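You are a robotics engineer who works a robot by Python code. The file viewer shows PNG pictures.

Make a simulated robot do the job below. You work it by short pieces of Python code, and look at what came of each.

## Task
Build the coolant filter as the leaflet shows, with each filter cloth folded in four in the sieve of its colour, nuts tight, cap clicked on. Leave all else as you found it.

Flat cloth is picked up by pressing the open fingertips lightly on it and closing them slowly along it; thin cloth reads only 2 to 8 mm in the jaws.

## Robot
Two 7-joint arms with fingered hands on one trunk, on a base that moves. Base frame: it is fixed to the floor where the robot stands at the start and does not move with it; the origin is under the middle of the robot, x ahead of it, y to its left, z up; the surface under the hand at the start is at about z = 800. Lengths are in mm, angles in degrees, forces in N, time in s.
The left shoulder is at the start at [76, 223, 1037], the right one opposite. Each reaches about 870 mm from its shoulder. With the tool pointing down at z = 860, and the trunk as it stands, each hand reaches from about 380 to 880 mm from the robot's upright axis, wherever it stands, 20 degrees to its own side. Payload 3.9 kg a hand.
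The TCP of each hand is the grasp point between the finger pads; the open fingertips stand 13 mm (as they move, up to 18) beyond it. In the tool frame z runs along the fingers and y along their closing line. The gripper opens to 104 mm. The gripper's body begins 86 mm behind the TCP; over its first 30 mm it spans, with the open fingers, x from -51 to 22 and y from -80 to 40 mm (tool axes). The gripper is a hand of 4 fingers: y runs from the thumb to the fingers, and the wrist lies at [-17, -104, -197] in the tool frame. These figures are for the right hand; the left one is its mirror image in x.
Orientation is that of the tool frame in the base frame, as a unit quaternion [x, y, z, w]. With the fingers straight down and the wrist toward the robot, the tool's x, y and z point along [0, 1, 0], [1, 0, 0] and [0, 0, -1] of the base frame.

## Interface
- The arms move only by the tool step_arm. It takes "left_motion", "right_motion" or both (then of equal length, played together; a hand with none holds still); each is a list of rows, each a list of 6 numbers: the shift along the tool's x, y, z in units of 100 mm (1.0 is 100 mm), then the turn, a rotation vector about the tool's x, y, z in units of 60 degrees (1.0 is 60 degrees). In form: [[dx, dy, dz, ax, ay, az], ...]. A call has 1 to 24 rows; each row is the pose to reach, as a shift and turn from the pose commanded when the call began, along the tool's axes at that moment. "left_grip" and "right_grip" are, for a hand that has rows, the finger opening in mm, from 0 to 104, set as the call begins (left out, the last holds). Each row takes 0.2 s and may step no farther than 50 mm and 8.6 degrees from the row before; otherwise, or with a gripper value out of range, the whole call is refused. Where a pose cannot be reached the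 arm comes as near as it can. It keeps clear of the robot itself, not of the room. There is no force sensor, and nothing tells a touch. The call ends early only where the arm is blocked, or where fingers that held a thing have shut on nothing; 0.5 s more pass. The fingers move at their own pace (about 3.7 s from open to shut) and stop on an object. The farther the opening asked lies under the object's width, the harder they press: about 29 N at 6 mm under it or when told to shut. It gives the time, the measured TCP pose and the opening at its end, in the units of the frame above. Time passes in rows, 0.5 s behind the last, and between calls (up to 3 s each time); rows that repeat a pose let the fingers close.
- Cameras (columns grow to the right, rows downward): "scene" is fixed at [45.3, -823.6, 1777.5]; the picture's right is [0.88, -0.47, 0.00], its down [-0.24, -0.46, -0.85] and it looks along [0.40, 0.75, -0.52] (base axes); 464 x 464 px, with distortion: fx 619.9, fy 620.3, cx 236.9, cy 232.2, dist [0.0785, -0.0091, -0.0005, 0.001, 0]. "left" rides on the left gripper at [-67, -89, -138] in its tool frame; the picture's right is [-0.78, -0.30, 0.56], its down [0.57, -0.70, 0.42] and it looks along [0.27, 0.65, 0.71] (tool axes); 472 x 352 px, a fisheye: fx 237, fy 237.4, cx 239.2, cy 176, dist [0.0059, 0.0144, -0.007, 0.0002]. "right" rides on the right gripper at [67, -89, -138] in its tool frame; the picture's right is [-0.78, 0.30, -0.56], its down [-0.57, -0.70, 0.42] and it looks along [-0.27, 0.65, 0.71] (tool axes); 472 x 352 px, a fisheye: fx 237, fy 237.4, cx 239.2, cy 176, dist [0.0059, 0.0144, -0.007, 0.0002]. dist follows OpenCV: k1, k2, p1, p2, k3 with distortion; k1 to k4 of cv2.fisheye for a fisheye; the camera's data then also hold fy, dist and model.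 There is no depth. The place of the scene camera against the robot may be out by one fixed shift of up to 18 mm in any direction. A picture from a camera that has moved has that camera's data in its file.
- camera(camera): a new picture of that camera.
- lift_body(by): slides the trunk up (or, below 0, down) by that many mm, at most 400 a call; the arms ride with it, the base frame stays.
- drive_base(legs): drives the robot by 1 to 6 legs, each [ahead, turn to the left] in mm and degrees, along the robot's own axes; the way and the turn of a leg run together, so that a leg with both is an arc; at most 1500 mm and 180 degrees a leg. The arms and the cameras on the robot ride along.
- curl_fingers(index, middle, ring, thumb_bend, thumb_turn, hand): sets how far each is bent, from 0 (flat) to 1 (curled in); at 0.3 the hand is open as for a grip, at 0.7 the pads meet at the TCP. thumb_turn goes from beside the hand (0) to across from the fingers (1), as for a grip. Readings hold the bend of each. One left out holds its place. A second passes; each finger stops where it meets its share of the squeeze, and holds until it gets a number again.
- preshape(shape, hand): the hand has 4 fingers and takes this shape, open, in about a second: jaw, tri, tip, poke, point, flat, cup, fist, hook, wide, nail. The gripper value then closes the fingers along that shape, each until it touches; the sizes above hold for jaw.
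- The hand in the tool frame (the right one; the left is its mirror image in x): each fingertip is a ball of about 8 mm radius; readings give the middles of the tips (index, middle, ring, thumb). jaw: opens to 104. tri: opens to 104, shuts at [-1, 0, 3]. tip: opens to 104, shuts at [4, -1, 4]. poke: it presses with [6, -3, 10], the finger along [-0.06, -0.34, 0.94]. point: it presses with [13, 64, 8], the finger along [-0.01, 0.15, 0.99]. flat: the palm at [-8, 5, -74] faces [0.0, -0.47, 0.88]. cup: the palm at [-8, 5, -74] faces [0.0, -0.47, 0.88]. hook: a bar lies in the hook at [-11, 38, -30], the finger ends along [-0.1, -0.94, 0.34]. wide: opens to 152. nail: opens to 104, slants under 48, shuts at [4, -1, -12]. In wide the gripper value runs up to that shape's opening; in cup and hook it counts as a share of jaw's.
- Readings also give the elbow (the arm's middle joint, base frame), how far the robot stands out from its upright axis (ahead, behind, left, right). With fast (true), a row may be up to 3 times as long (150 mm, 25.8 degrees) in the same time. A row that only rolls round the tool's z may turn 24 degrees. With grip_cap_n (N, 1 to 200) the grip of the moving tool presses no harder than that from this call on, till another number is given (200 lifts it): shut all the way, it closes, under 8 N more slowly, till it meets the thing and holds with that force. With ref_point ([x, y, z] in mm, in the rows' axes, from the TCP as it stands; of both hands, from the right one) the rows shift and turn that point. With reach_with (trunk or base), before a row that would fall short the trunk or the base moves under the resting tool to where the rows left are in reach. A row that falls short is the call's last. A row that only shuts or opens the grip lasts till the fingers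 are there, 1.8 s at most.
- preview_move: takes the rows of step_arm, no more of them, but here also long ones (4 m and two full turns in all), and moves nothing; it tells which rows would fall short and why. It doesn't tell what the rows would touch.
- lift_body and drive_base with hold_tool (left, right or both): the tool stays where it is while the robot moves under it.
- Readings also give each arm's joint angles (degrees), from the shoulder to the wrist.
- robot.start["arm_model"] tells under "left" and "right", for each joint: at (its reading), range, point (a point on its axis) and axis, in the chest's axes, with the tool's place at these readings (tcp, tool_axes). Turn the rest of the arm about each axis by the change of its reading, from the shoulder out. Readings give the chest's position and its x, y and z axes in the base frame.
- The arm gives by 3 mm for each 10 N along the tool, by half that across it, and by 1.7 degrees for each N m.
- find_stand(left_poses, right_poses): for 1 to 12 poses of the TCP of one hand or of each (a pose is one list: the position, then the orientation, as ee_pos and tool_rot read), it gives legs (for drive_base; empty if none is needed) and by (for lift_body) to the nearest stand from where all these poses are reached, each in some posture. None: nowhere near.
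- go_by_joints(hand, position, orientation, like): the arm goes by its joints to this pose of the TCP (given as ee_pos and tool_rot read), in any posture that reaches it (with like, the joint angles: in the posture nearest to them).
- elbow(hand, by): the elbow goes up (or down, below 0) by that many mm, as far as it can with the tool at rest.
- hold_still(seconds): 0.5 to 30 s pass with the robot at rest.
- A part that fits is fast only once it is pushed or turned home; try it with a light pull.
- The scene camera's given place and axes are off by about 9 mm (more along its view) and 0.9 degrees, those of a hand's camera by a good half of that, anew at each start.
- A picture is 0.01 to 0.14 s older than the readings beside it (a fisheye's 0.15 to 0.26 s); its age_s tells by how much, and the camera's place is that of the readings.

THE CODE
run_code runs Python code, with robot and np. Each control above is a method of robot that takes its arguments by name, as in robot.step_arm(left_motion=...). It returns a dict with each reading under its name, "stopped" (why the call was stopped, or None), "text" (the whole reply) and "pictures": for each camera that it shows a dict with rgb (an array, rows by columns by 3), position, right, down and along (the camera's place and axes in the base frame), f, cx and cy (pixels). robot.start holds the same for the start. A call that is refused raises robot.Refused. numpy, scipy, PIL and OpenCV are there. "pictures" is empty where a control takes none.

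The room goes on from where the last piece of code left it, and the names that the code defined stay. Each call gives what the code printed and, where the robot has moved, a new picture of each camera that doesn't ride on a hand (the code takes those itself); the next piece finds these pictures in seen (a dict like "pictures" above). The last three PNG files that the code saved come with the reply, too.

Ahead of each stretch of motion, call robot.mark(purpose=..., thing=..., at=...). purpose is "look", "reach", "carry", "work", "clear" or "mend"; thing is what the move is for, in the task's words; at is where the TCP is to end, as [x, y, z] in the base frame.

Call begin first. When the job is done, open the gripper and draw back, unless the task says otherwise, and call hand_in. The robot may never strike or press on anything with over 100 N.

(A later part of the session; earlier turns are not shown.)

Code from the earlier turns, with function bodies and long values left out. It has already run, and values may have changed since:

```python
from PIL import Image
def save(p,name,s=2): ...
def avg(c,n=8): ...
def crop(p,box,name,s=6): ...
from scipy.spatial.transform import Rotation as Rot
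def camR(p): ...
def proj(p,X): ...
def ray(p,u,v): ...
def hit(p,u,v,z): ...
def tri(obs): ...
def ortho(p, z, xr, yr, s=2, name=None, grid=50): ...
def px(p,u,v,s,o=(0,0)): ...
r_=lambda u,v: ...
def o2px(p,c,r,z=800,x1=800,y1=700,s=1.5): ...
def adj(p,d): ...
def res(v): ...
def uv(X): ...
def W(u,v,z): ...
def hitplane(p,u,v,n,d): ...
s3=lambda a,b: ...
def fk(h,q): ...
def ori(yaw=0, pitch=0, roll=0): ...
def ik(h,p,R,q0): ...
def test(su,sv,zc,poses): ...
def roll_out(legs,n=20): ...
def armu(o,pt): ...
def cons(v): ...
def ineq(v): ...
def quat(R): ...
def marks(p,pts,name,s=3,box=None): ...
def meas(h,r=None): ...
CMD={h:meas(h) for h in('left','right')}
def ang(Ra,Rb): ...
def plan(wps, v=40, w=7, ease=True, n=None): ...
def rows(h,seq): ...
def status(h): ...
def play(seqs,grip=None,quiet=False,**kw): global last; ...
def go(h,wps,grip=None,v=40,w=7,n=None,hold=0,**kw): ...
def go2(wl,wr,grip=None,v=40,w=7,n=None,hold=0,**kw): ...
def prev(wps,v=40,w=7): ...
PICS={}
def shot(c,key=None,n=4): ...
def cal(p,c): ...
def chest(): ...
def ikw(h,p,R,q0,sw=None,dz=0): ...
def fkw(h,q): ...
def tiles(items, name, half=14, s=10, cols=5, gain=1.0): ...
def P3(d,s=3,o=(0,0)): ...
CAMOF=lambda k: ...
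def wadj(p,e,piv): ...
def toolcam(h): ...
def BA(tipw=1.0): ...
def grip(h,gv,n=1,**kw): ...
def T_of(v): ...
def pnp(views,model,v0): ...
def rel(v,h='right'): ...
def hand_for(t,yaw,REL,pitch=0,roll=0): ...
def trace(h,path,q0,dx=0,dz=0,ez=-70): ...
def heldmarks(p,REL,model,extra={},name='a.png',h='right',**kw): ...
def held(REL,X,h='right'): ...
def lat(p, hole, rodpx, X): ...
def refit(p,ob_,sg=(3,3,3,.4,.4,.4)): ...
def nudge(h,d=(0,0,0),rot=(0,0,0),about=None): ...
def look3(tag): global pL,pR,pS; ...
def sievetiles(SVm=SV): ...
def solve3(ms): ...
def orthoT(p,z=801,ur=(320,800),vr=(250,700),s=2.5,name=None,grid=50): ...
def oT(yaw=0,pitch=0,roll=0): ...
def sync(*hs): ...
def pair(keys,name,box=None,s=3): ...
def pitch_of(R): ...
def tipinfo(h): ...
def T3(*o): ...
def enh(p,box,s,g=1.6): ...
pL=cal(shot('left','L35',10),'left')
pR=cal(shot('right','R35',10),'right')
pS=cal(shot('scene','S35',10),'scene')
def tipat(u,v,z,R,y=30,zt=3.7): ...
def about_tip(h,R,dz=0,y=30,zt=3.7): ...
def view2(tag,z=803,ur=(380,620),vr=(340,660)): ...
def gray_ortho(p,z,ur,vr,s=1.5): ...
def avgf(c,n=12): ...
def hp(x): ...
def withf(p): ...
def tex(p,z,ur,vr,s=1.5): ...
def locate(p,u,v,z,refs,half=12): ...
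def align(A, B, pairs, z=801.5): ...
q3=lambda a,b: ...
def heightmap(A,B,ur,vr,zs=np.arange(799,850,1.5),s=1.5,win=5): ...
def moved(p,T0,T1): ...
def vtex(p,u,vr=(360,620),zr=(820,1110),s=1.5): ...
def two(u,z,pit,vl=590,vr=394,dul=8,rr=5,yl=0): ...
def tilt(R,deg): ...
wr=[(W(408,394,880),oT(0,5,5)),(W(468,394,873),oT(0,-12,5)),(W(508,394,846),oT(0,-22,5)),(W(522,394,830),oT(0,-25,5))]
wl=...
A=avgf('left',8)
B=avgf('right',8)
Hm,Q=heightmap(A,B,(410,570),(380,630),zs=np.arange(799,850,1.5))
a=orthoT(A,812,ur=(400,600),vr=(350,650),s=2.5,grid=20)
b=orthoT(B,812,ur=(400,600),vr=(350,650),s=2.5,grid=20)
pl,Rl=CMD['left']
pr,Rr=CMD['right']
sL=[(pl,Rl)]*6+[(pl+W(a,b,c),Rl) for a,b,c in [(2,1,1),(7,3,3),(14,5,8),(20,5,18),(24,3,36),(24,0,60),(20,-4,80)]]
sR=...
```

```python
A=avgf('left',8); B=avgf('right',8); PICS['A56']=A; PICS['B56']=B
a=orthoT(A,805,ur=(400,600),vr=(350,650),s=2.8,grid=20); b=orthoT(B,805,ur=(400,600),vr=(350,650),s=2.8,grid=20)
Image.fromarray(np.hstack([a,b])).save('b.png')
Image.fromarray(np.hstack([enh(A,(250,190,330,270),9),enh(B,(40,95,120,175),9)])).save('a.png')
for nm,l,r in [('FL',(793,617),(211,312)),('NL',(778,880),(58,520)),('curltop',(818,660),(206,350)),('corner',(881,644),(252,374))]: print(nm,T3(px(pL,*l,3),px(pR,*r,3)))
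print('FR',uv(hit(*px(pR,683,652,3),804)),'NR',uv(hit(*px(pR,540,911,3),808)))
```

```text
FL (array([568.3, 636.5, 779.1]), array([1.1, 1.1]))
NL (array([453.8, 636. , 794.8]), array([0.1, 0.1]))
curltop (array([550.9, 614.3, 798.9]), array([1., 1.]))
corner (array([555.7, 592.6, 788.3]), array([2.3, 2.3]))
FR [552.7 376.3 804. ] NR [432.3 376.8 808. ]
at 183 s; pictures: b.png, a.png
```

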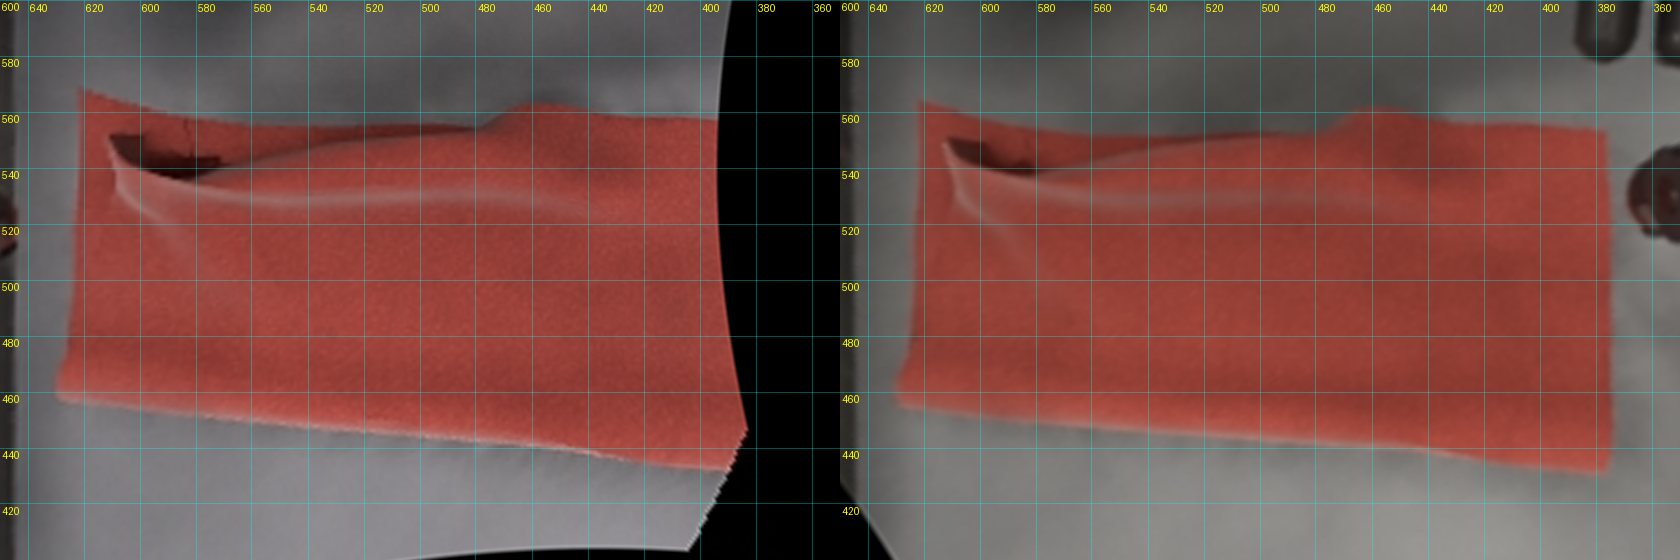

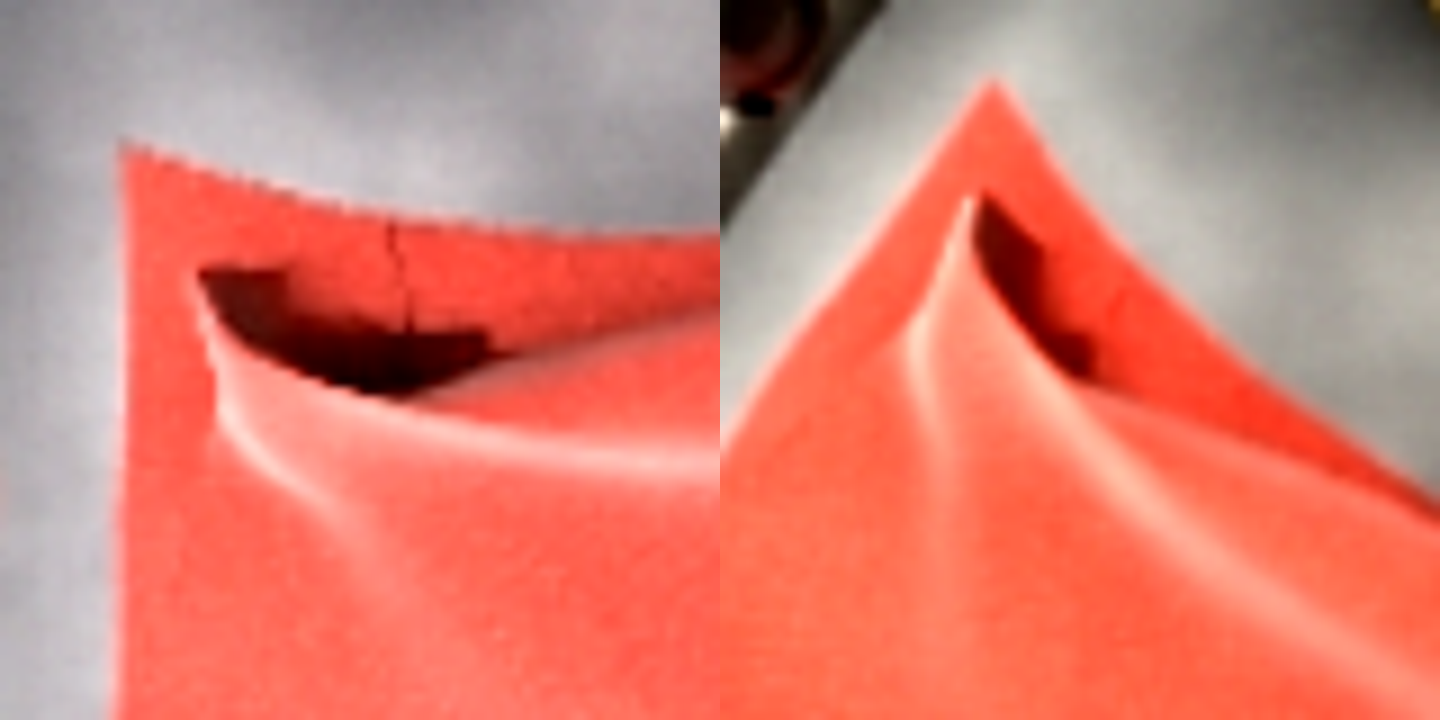

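```python
Rm=oT(87,0.4)
wr=[(W(520,440,915),oT(40,-12,2)),(W(500,494,865),oT(80,0)),(W(497,501,822),Rm)]
wl=[(W(500,605,960),tilt(oT(10),-10)),(W(440,620,985),oT(-15)),(W(420,620,990),oT(-25))]
prev({'left':wl,'right':wr},v=30,w=7)
for a,b in zip(wl,wr):
    ca=a[0]+a[1]@[-67,-89,-138]; cb=b[0]+b[1]@[67,-89,-138]; print(round(np.linalg.norm(ca-cb)),round(np.linalg.norm(a[0]-b[0])))
```

```text
15 rows; every row is in reach
left fingertips at the last pose, as now bent (base frame): [[356.0, 654.0, 985.0], [362.0, 673.0, 985.0], [368.0, 692.0, 988.0], [318.0, 675.0, 986.0]]
right fingertips at the last pose, as now bent (base frame): [[418.0, 579.0, 816.0], [438.0, 581.0, 816.0], [458.0, 582.0, 820.0], [431.0, 537.0, 817.0]]
84 172
216 184
273 220
at 183 s; pictures: scene
```

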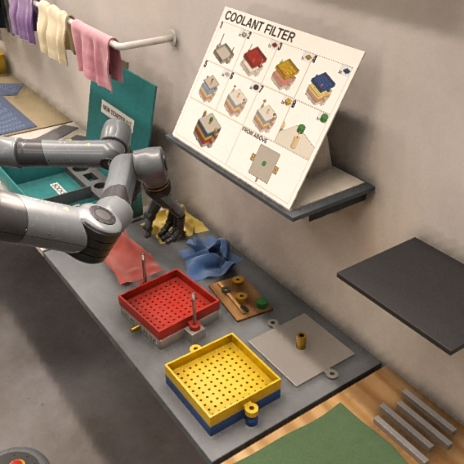

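```python
robot.mark(purpose='reach',thing='red filter cloth, middle of the strip',at=[float(x) for x in W(497,501,810)])
go2(wl,wr,grip={'right':54,'left':44},v=30,w=7,hold=1)
tipinfo('right')
look3('57'); save(pR,'b.png',3); save(pL,'a.png',3)
Image.fromarray(orthoT(pR,805,ur=(400,600),vr=(350,650),s=2.8,grid=20)).save('c.png')
```

```text
left p=[338.9 667.8 989.5] uv=[421.  619.3 989.5] err=[ 1.1 -0.5 -0.5] aerr=0.2 gap=43.2 q=[-10.2, 71.2, -10.3, 135.0, 49.2, -54.4, 23.2] elbow=[-81.9, 847.9, 1190.0]
right p=[428.4 559.  819.9] uv=[496.  500.  819.9] err=[-0.9 -1.1 -2.1] aerr=0.3 gap=52.0 q=[55.9, 7.0, -69.3, 57.5, 80.5, -45.6, -40.6] elbow=[249.0, 193.9, 1135.0]
right pitch [86.94  0.36  0.33] tips y [ 34.9  34.   35.3 -36.1] tip z [815.9 816.  819.5 817. ]
at 187 s; pictures: scene, b.png, a.png, c.png
```

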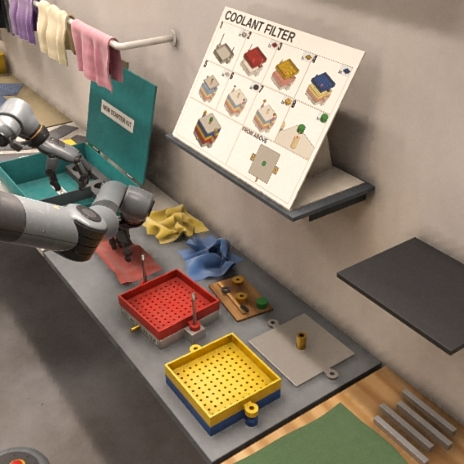

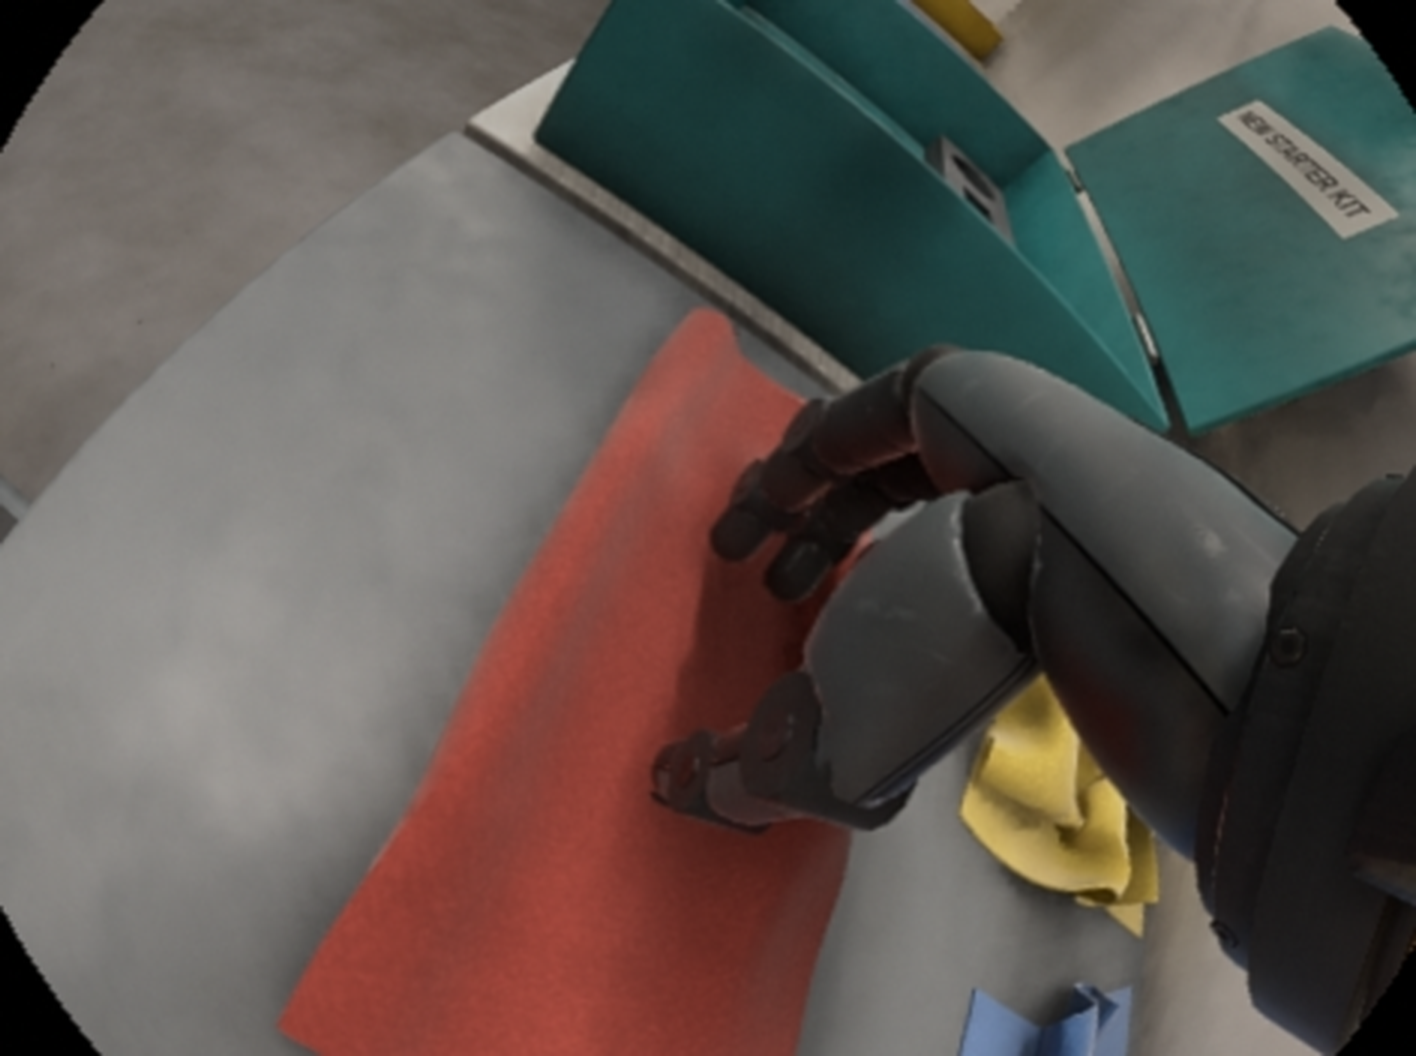

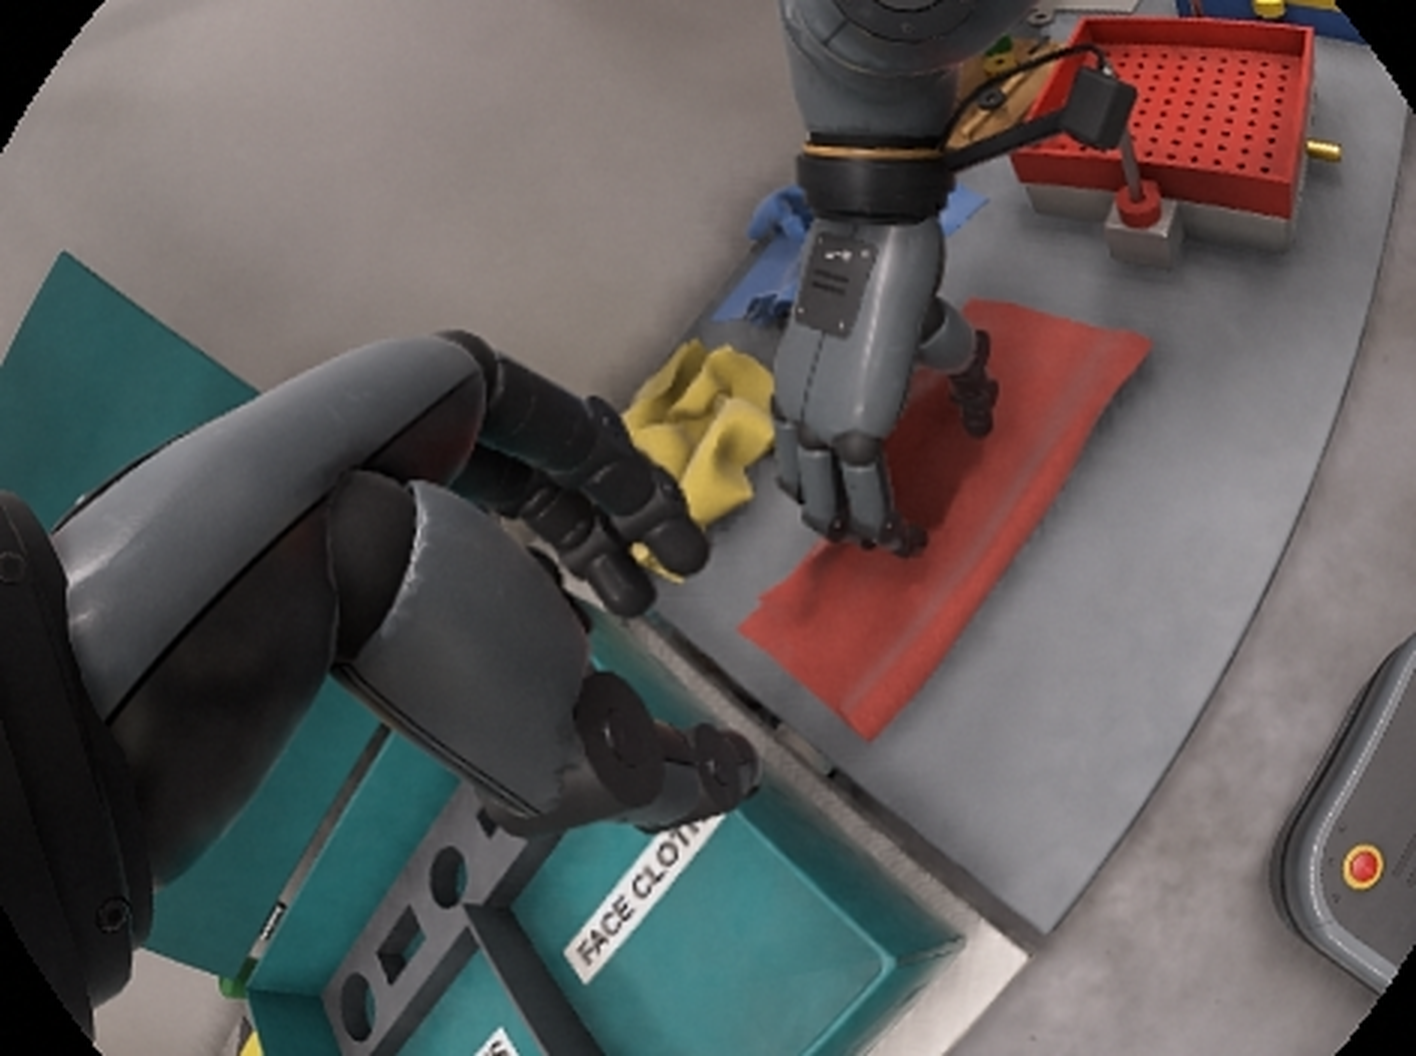

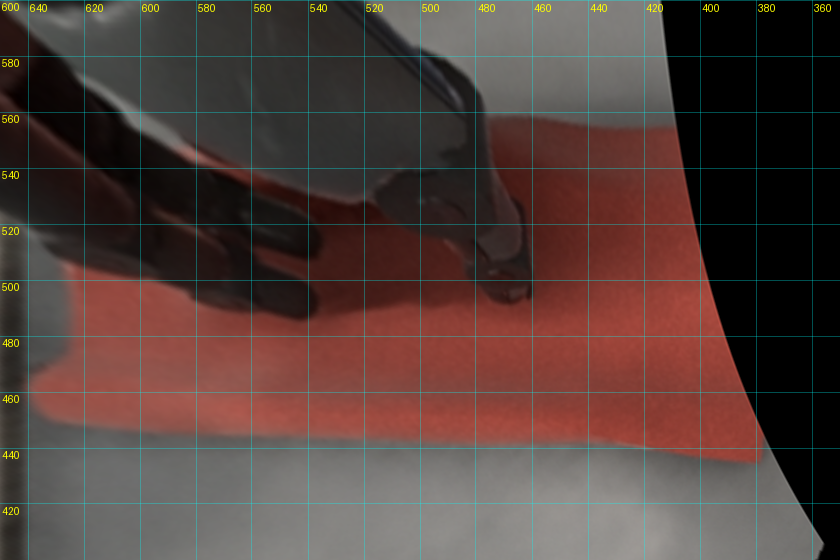

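```python
Rm=oT(87,0.55); Pm=W(498,503,811)
robot.mark(purpose='reach',thing='red filter cloth, middle of the strip',at=[float(x) for x in Pm])
go('right',(Pm,Rm),n=3,hold=1); tipinfo('right')
grip('right',0,n=11); tipinfo('right')
look3('58'); save(pR,'b.png',3); save(pL,'a.png',3)
```

```text
right p=[429.7 562.2 813.5] uv=[497.7 503.  813.5] err=[-0.3 -0.   2.5] aerr=0.1 gap=53.4 q=[56.1, 5.0, -69.0, 54.1, 81.2, -45.2, -42.7] elbow=[246.0, 204.0, 1133.9]
right pitch [86.94  0.46  0.1 ] tips y [ 34.5  33.7  35.3 -36.9] tip z [809.5 809.7 813.3 810.2]
right p=[430.3 561.6 814.1] uv=[498.2 502.4 814.1] err=[ 0.3 -0.6  3.1] aerr=0.1 gap=0.0 q=[56.1, 5.0, -68.9, 54.1, 81.2, -45.3, -42.7] elbow=[246.0, 204.0, 1133.9]
right pitch [86.94  0.46  0.1 ] tips y [  0.3   1.5   0.7 -15.6] tip z [809.5 810.4 813.7 811.7]
at 192 s; pictures: scene, b.png, a.png
```

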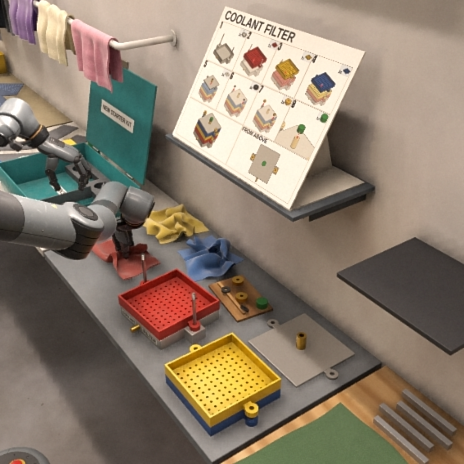

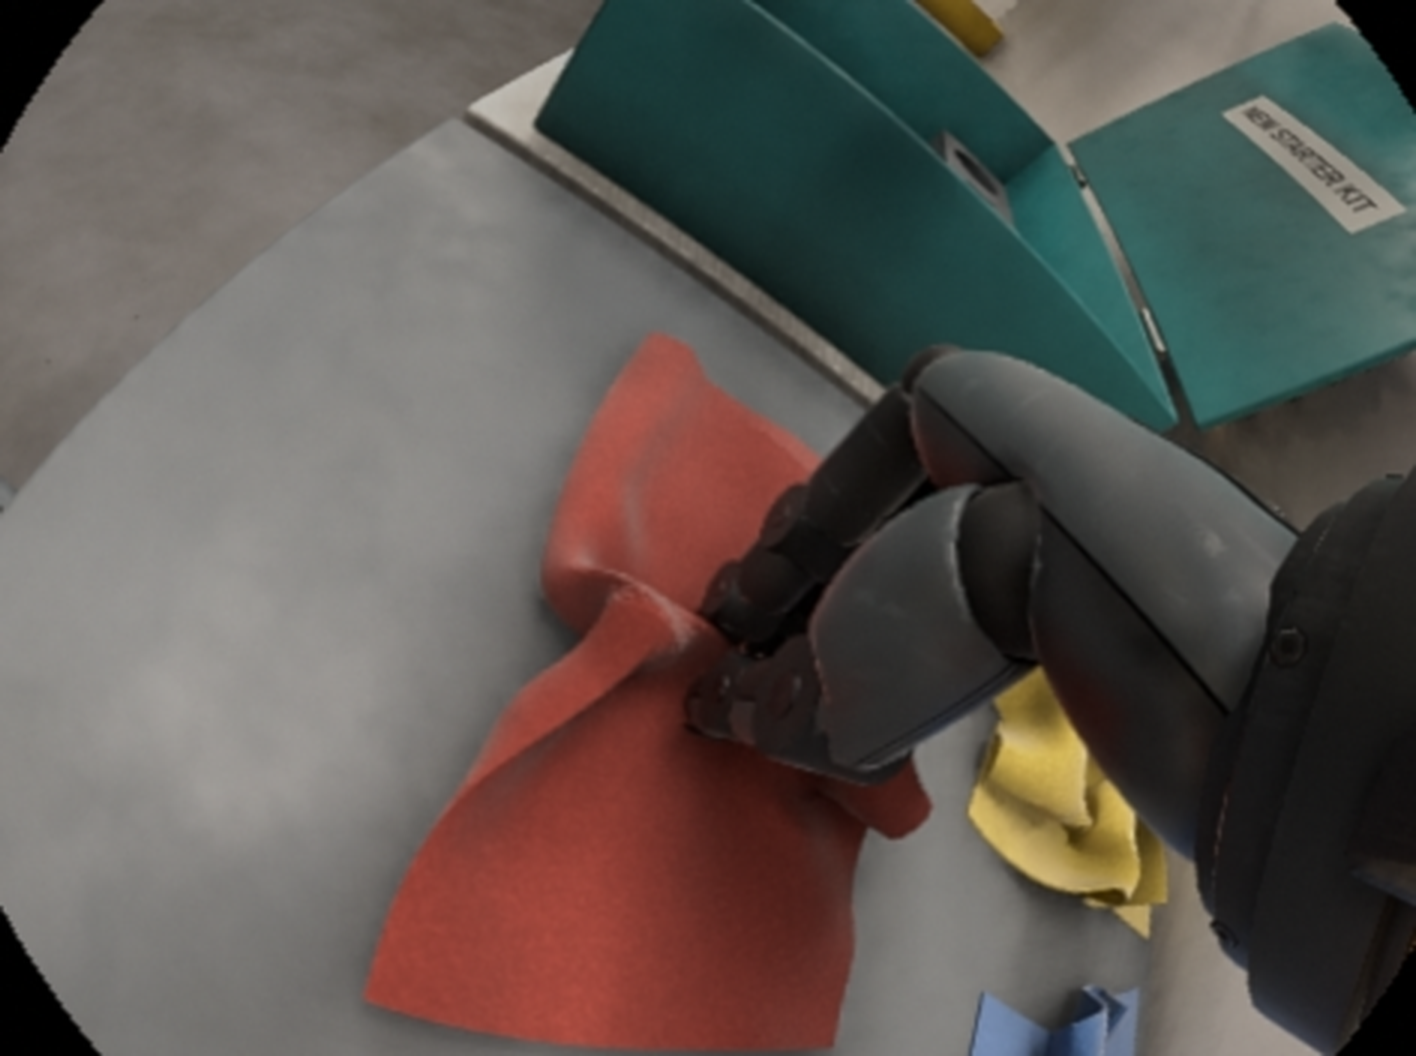

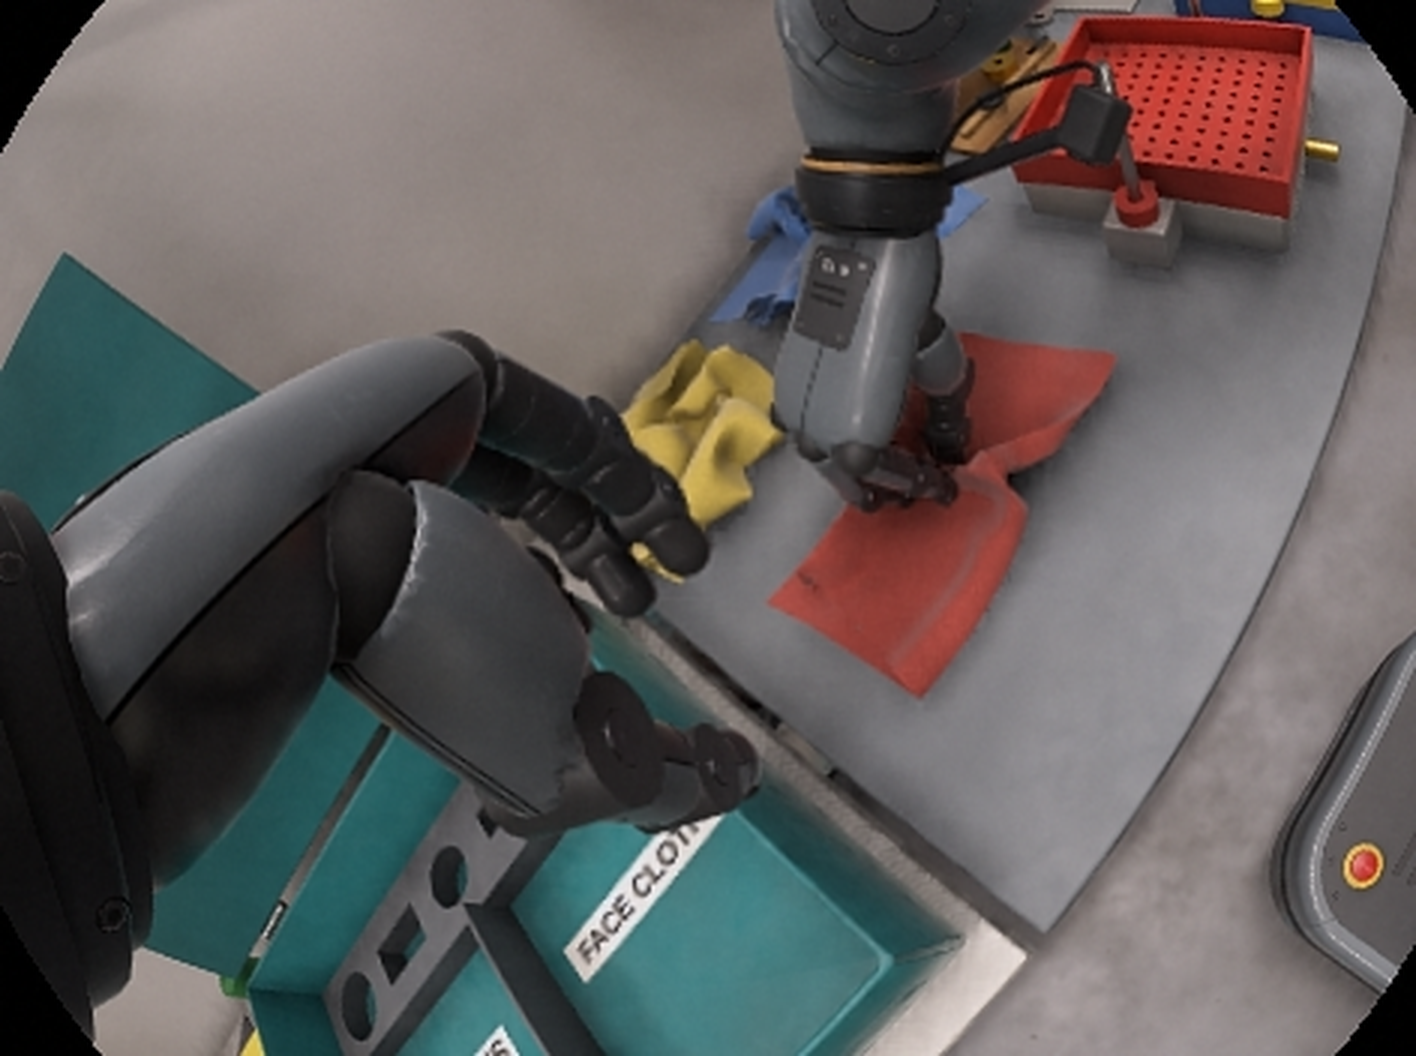

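```python
robot.mark(purpose='work',thing='red filter cloth, second fold',at=[float(x) for x in W(498,495,975)])
go('right',[(W(498,503,850),Rm),(W(496,495,975),oT(75,0))],v=20,hold=2)
look3('59'); save(pR,'b.png',3); save(pL,'a.png',3); crop(pS,(40,140,220,320),'c.png',6)
```

```text
right p=[429.6 553.  973.3] uv=[496.4 493.9 973.3] err=[ 0.5 -1.  -1.7] aerr=0.3 gap=0.0 q=[62.2, 22.7, -66.8, 88.3, 67.8, -53.7, -3.6] elbow=[281.9, 129.0, 1181.1]
at 196 s; pictures: scene, b.png, a.png, c.png
```

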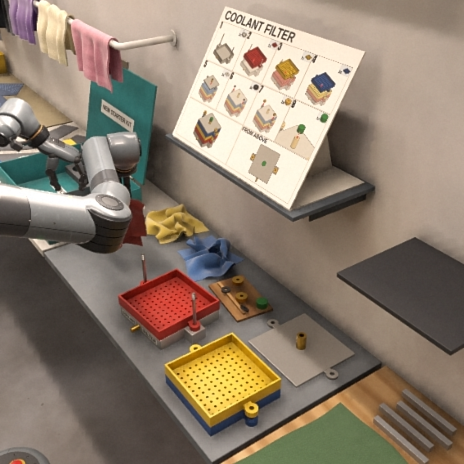

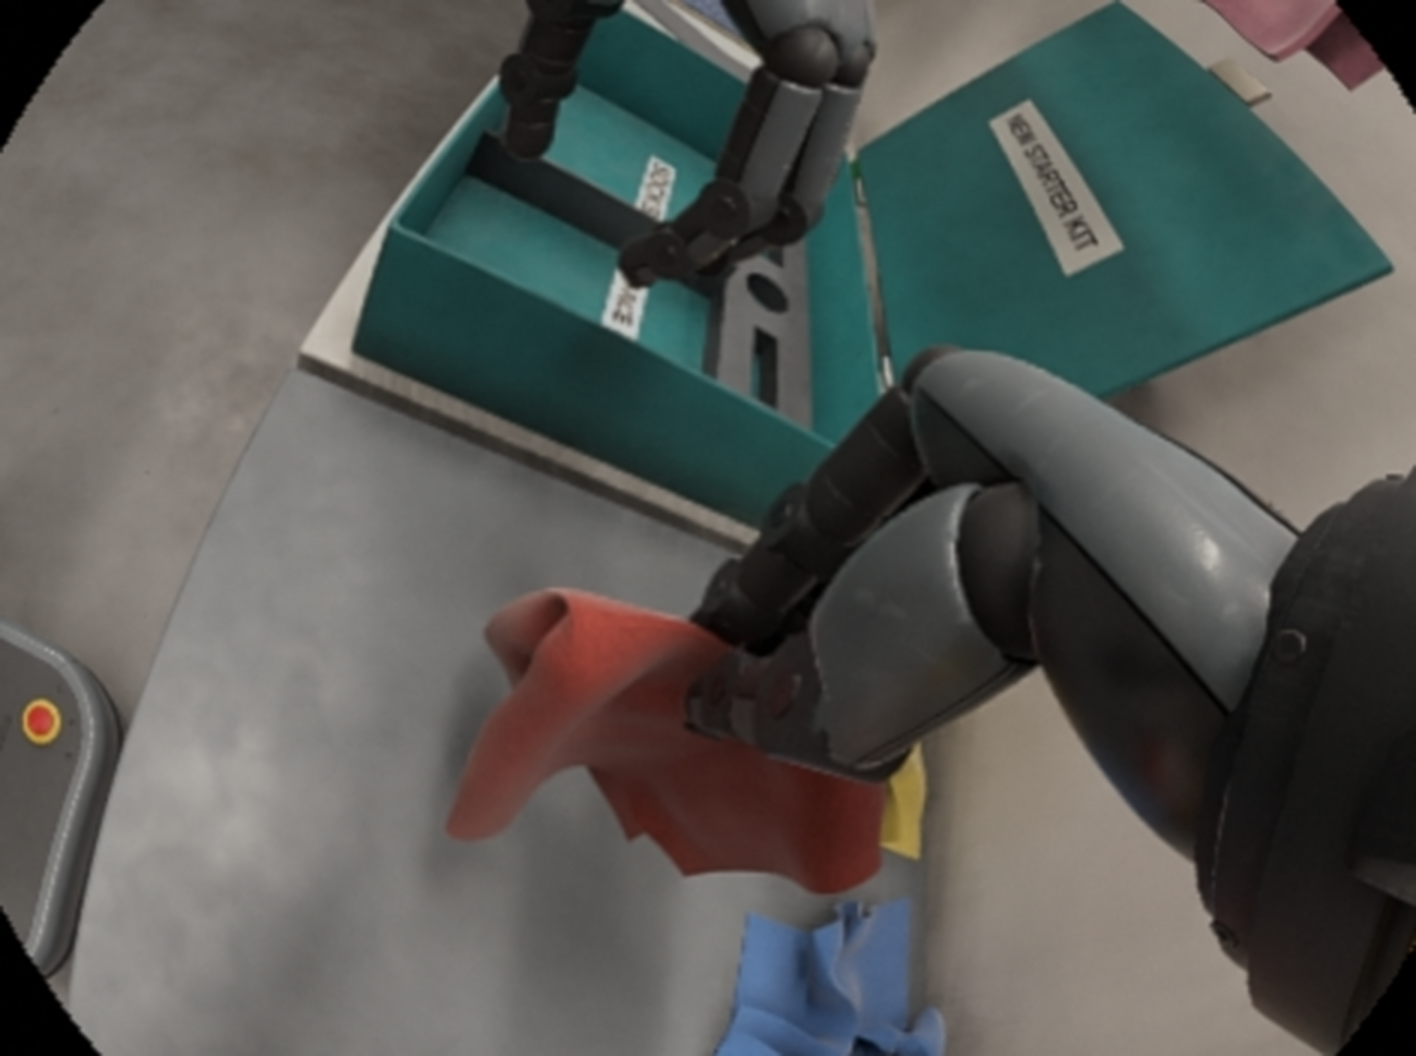

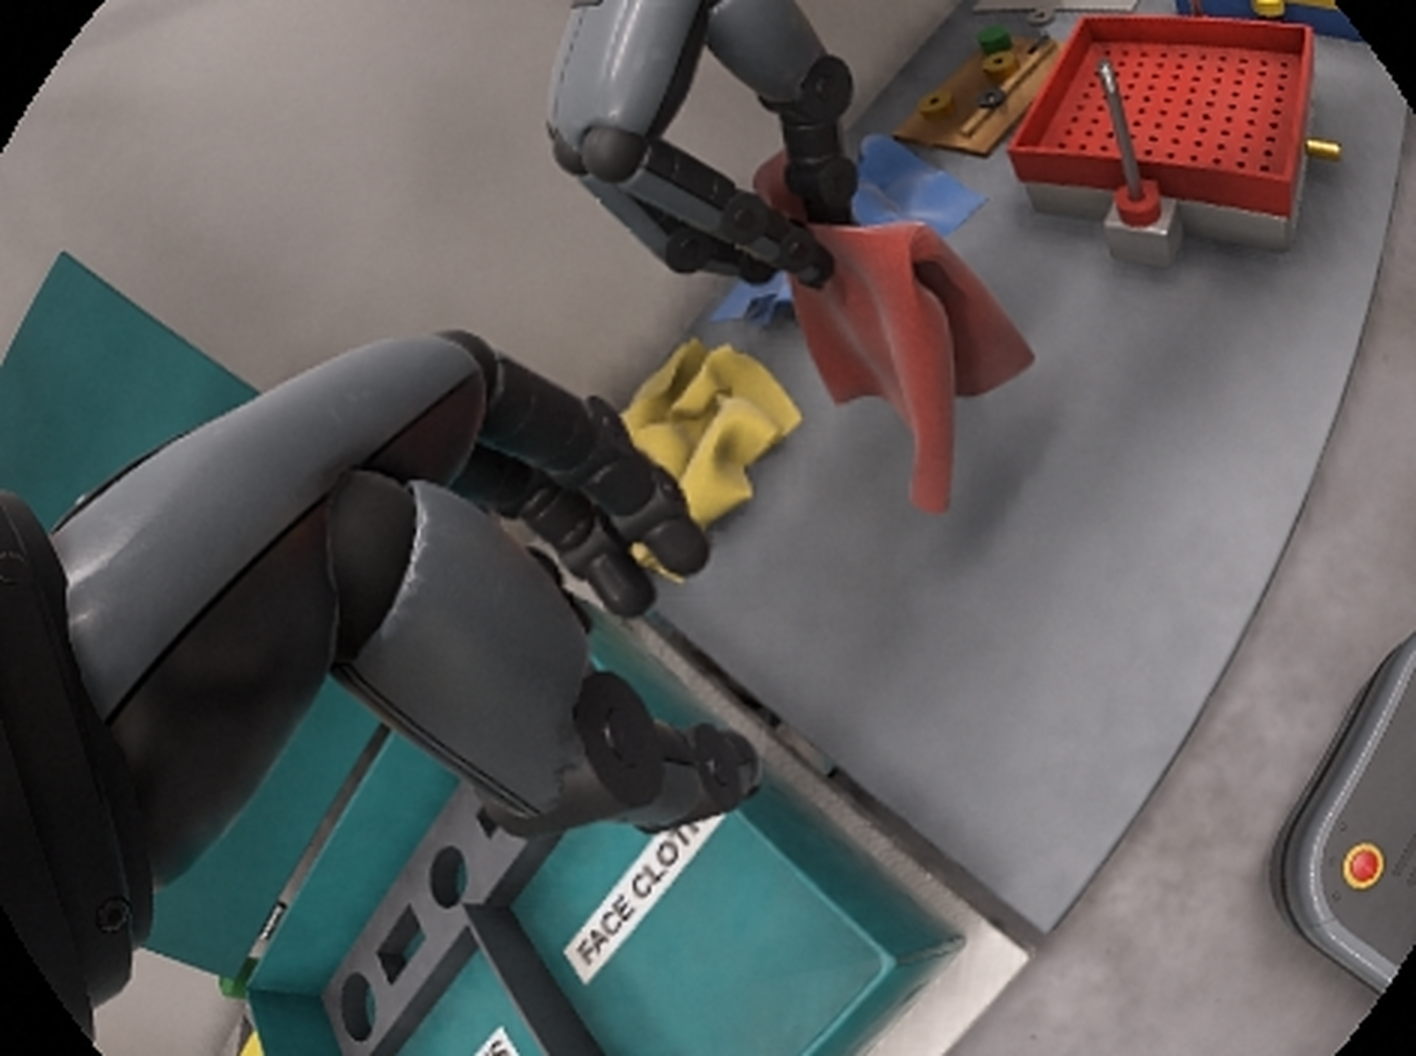

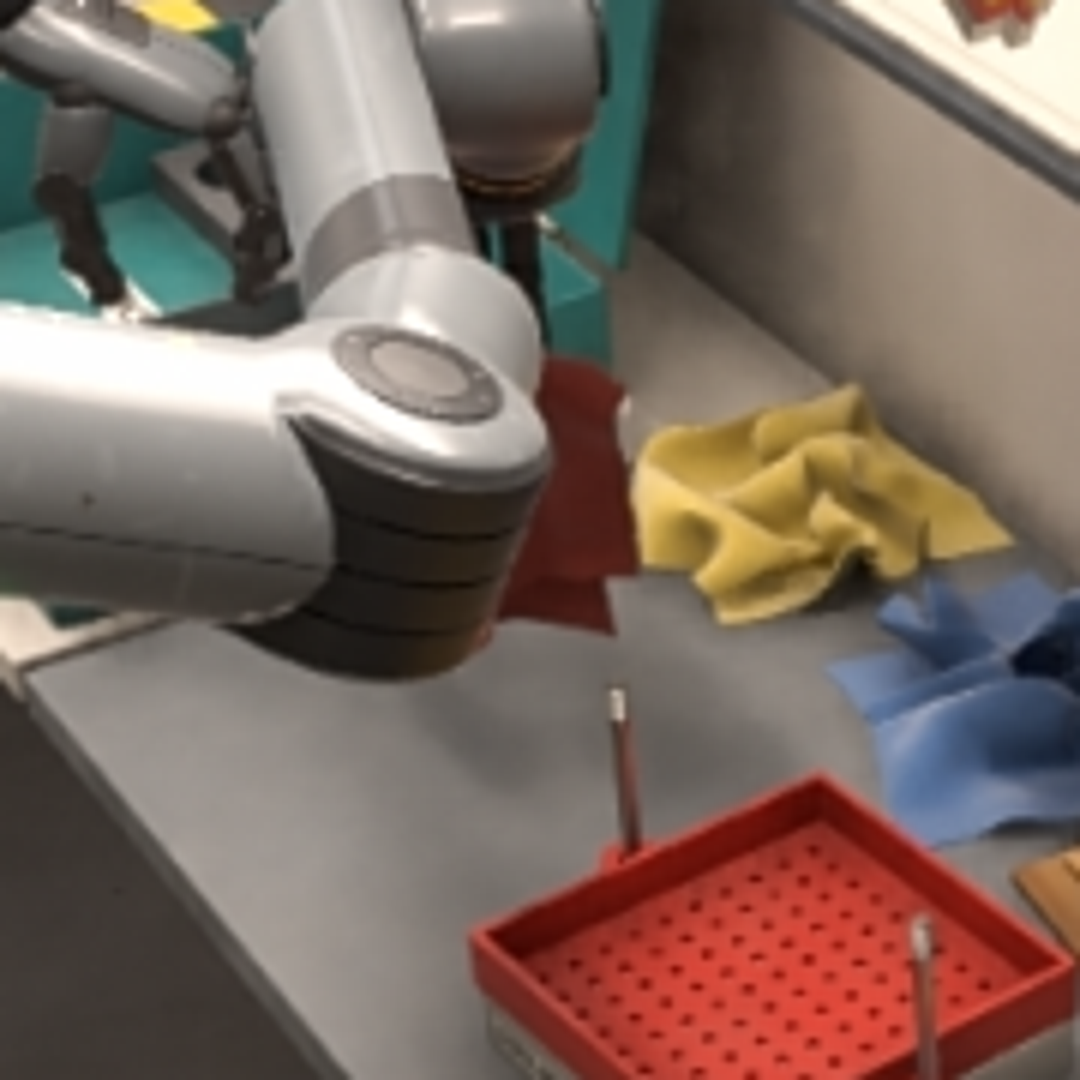

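```python
t,R=meas('right')
for nm,r,l in [('tubeT',(458,836),(1033,358)),('tubeF',(487,632),(930,513)),('kink',(556,594),(917,226))]:
    X,rs=tri([px(pR,*r,3),px(pL,*l,3)]); print(nm,uv(X),rs,(R.T@(X-t)).round(0))
for nm,r,s_ in [('c1',(685,877),(612,632)),('c2',(627,840),(612,632)),('c1b',(685,877),(640,574)),('c2b',(627,840),(640,574)),('far',(835,893),(628,392))]:
    X,rs=tri([px(pR,*r,3),px(pS,*s_,6,(40,140))]); print(nm,uv(X),rs,(R.T@(X-t)).round(0))
X,rs=tri([px(pR,627,840,3),px(pL,835,404,3)]); print(uv(X),rs,(R.T@(X-t)).round(0))
Rs=lambda pit: oT(5.4,pit)
for p_ in [(W(520,204,985),Rs(35)),(W(470,200,930),Rs(45)),(W(415,197,872),Rs(45))]:
    prev({'right':[(W(490,400,1060),oT(45,15)),(W(510,230,1050),Rs(30)),p_]})
```

```text
tubeT [459.1 445.2 871.1] [1.9 1.9] [ 23. -57. 102.]
tubeF [460.4 526.4 862.5] [3.2 3.2] [ 43.  22. 111.]
kink [443.2 484.  989.9] [0.4 0.4] [ 49. -24. -16.]
c1 [544.4 448.9 857.4] [11.3 11.3] [-59. -31. 116.]
c2 [539.3 462.5 841.7] [1.5 1.5] [-50. -19. 131.]
c1b [548.1 447.  877.1] [1.9 1.9] [-63. -32.  96.]
c2b [541.4 457.8 865.9] [14.1 14.1] [-53. -23. 107.]
far [543.5 437.4 971.2] [6.2 6.2] [-60. -42.   2.]
[563.7 476.5 820.4] [17. 17.] [-70.   1. 153.]
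14 rows; every row is in reach
right fingertips at the last pose, as now bent (base frame): [[492.0, 275.0, 981.0], [496.0, 258.0, 981.0], [497.0, 239.0, 983.0], [480.0, 264.0, 972.0]]
17 rows; every row is in reach
right fingertips at the last pose, as now bent (base frame): [[443.0, 265.0, 926.0], [447.0, 247.0, 926.0], [447.0, 229.0, 929.0], [433.0, 254.0, 916.0]]
20 rows; every row is in reach
right fingertips at the last pose, as now bent (base frame): [[388.0, 255.0, 869.0], [392.0, 237.0, 869.0], [393.0, 219.0, 871.0], [378.0, 244.0, 858.0]]
at 199 s; pictures: scene
```

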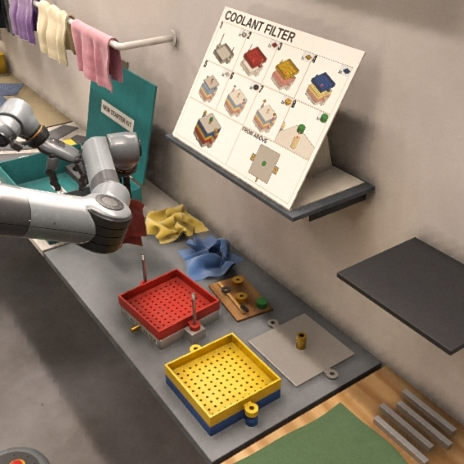

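```python
SC=W(478,204,0); Sa=Rot.from_euler('z',12.7,degrees=True).as_matrix()
def SP(a,b,z): return SC+Sa@np.array([a,b,0.])+[0,0,z]
Rs=lambda pit: ori(12.7,pit)
wp=[(W(470,400,1062),oT(48,-4)),(W(440,300,1078),oT(22,-12)),(SP(-48,12,1040),Rs(-22)),(SP(-48,8,990),Rs(-27))]
lay=[(SP(-25,8,938),Rs(-30)),(SP(12,8,897),Rs(-30)),(SP(40,8,870),Rs(-30))]
prev({'right':wp},v=35); prev({'right':wp+lay},v=35)
robot.mark(purpose='carry',thing='red filter cloth into the red sieve',at=[float(x) for x in lay[-1][0]])
go2([CMD['left']]*2+[(W(425,590,990),oT(-25)),(W(430,560,990),oT(-25))],wp,v=32,w=6,hold=2)
look3('60'); save(pR,'b.png',3); save(pL,'a.png',3); crop(pS,(80,180,260,360),'c.png',6)
```

```text
13 rows; every row is in reach
right fingertips at the last pose, as now bent (base frame): [[398.0, 266.0, 985.0], [402.0, 249.0, 985.0], [406.0, 231.0, 989.0], [386.0, 255.0, 993.0]]
18 rows; every row is in reach
right fingertips at the last pose, as now bent (base frame): [[483.0, 285.0, 864.0], [487.0, 268.0, 864.0], [492.0, 251.0, 868.0], [471.0, 275.0, 873.0]]
left p=[356.7 609.9 988.9] uv=[431.3 559.6 988.9] err=[ 1.3 -0.2 -1.1] aerr=0.3 gap=43.2 q=[2.0, 64.4, -23.2, 135.3, 39.8, -61.7, 30.7] elbow=[-38.9, 835.2, 1156.1]
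right p=[400.4 259.2 988.6] uv=[430.1 206.2 988.6] err=[ 0.8 -1.1 -1.4] aerr=0.3 gap=0.0 q=[45.6, 59.1, -55.2, 121.2, 61.5, -86.3, 60.0] elbow=[212.2, -55.1, 1205.0]
at 207 s; pictures: scene, b.png, a.png, c.png
```

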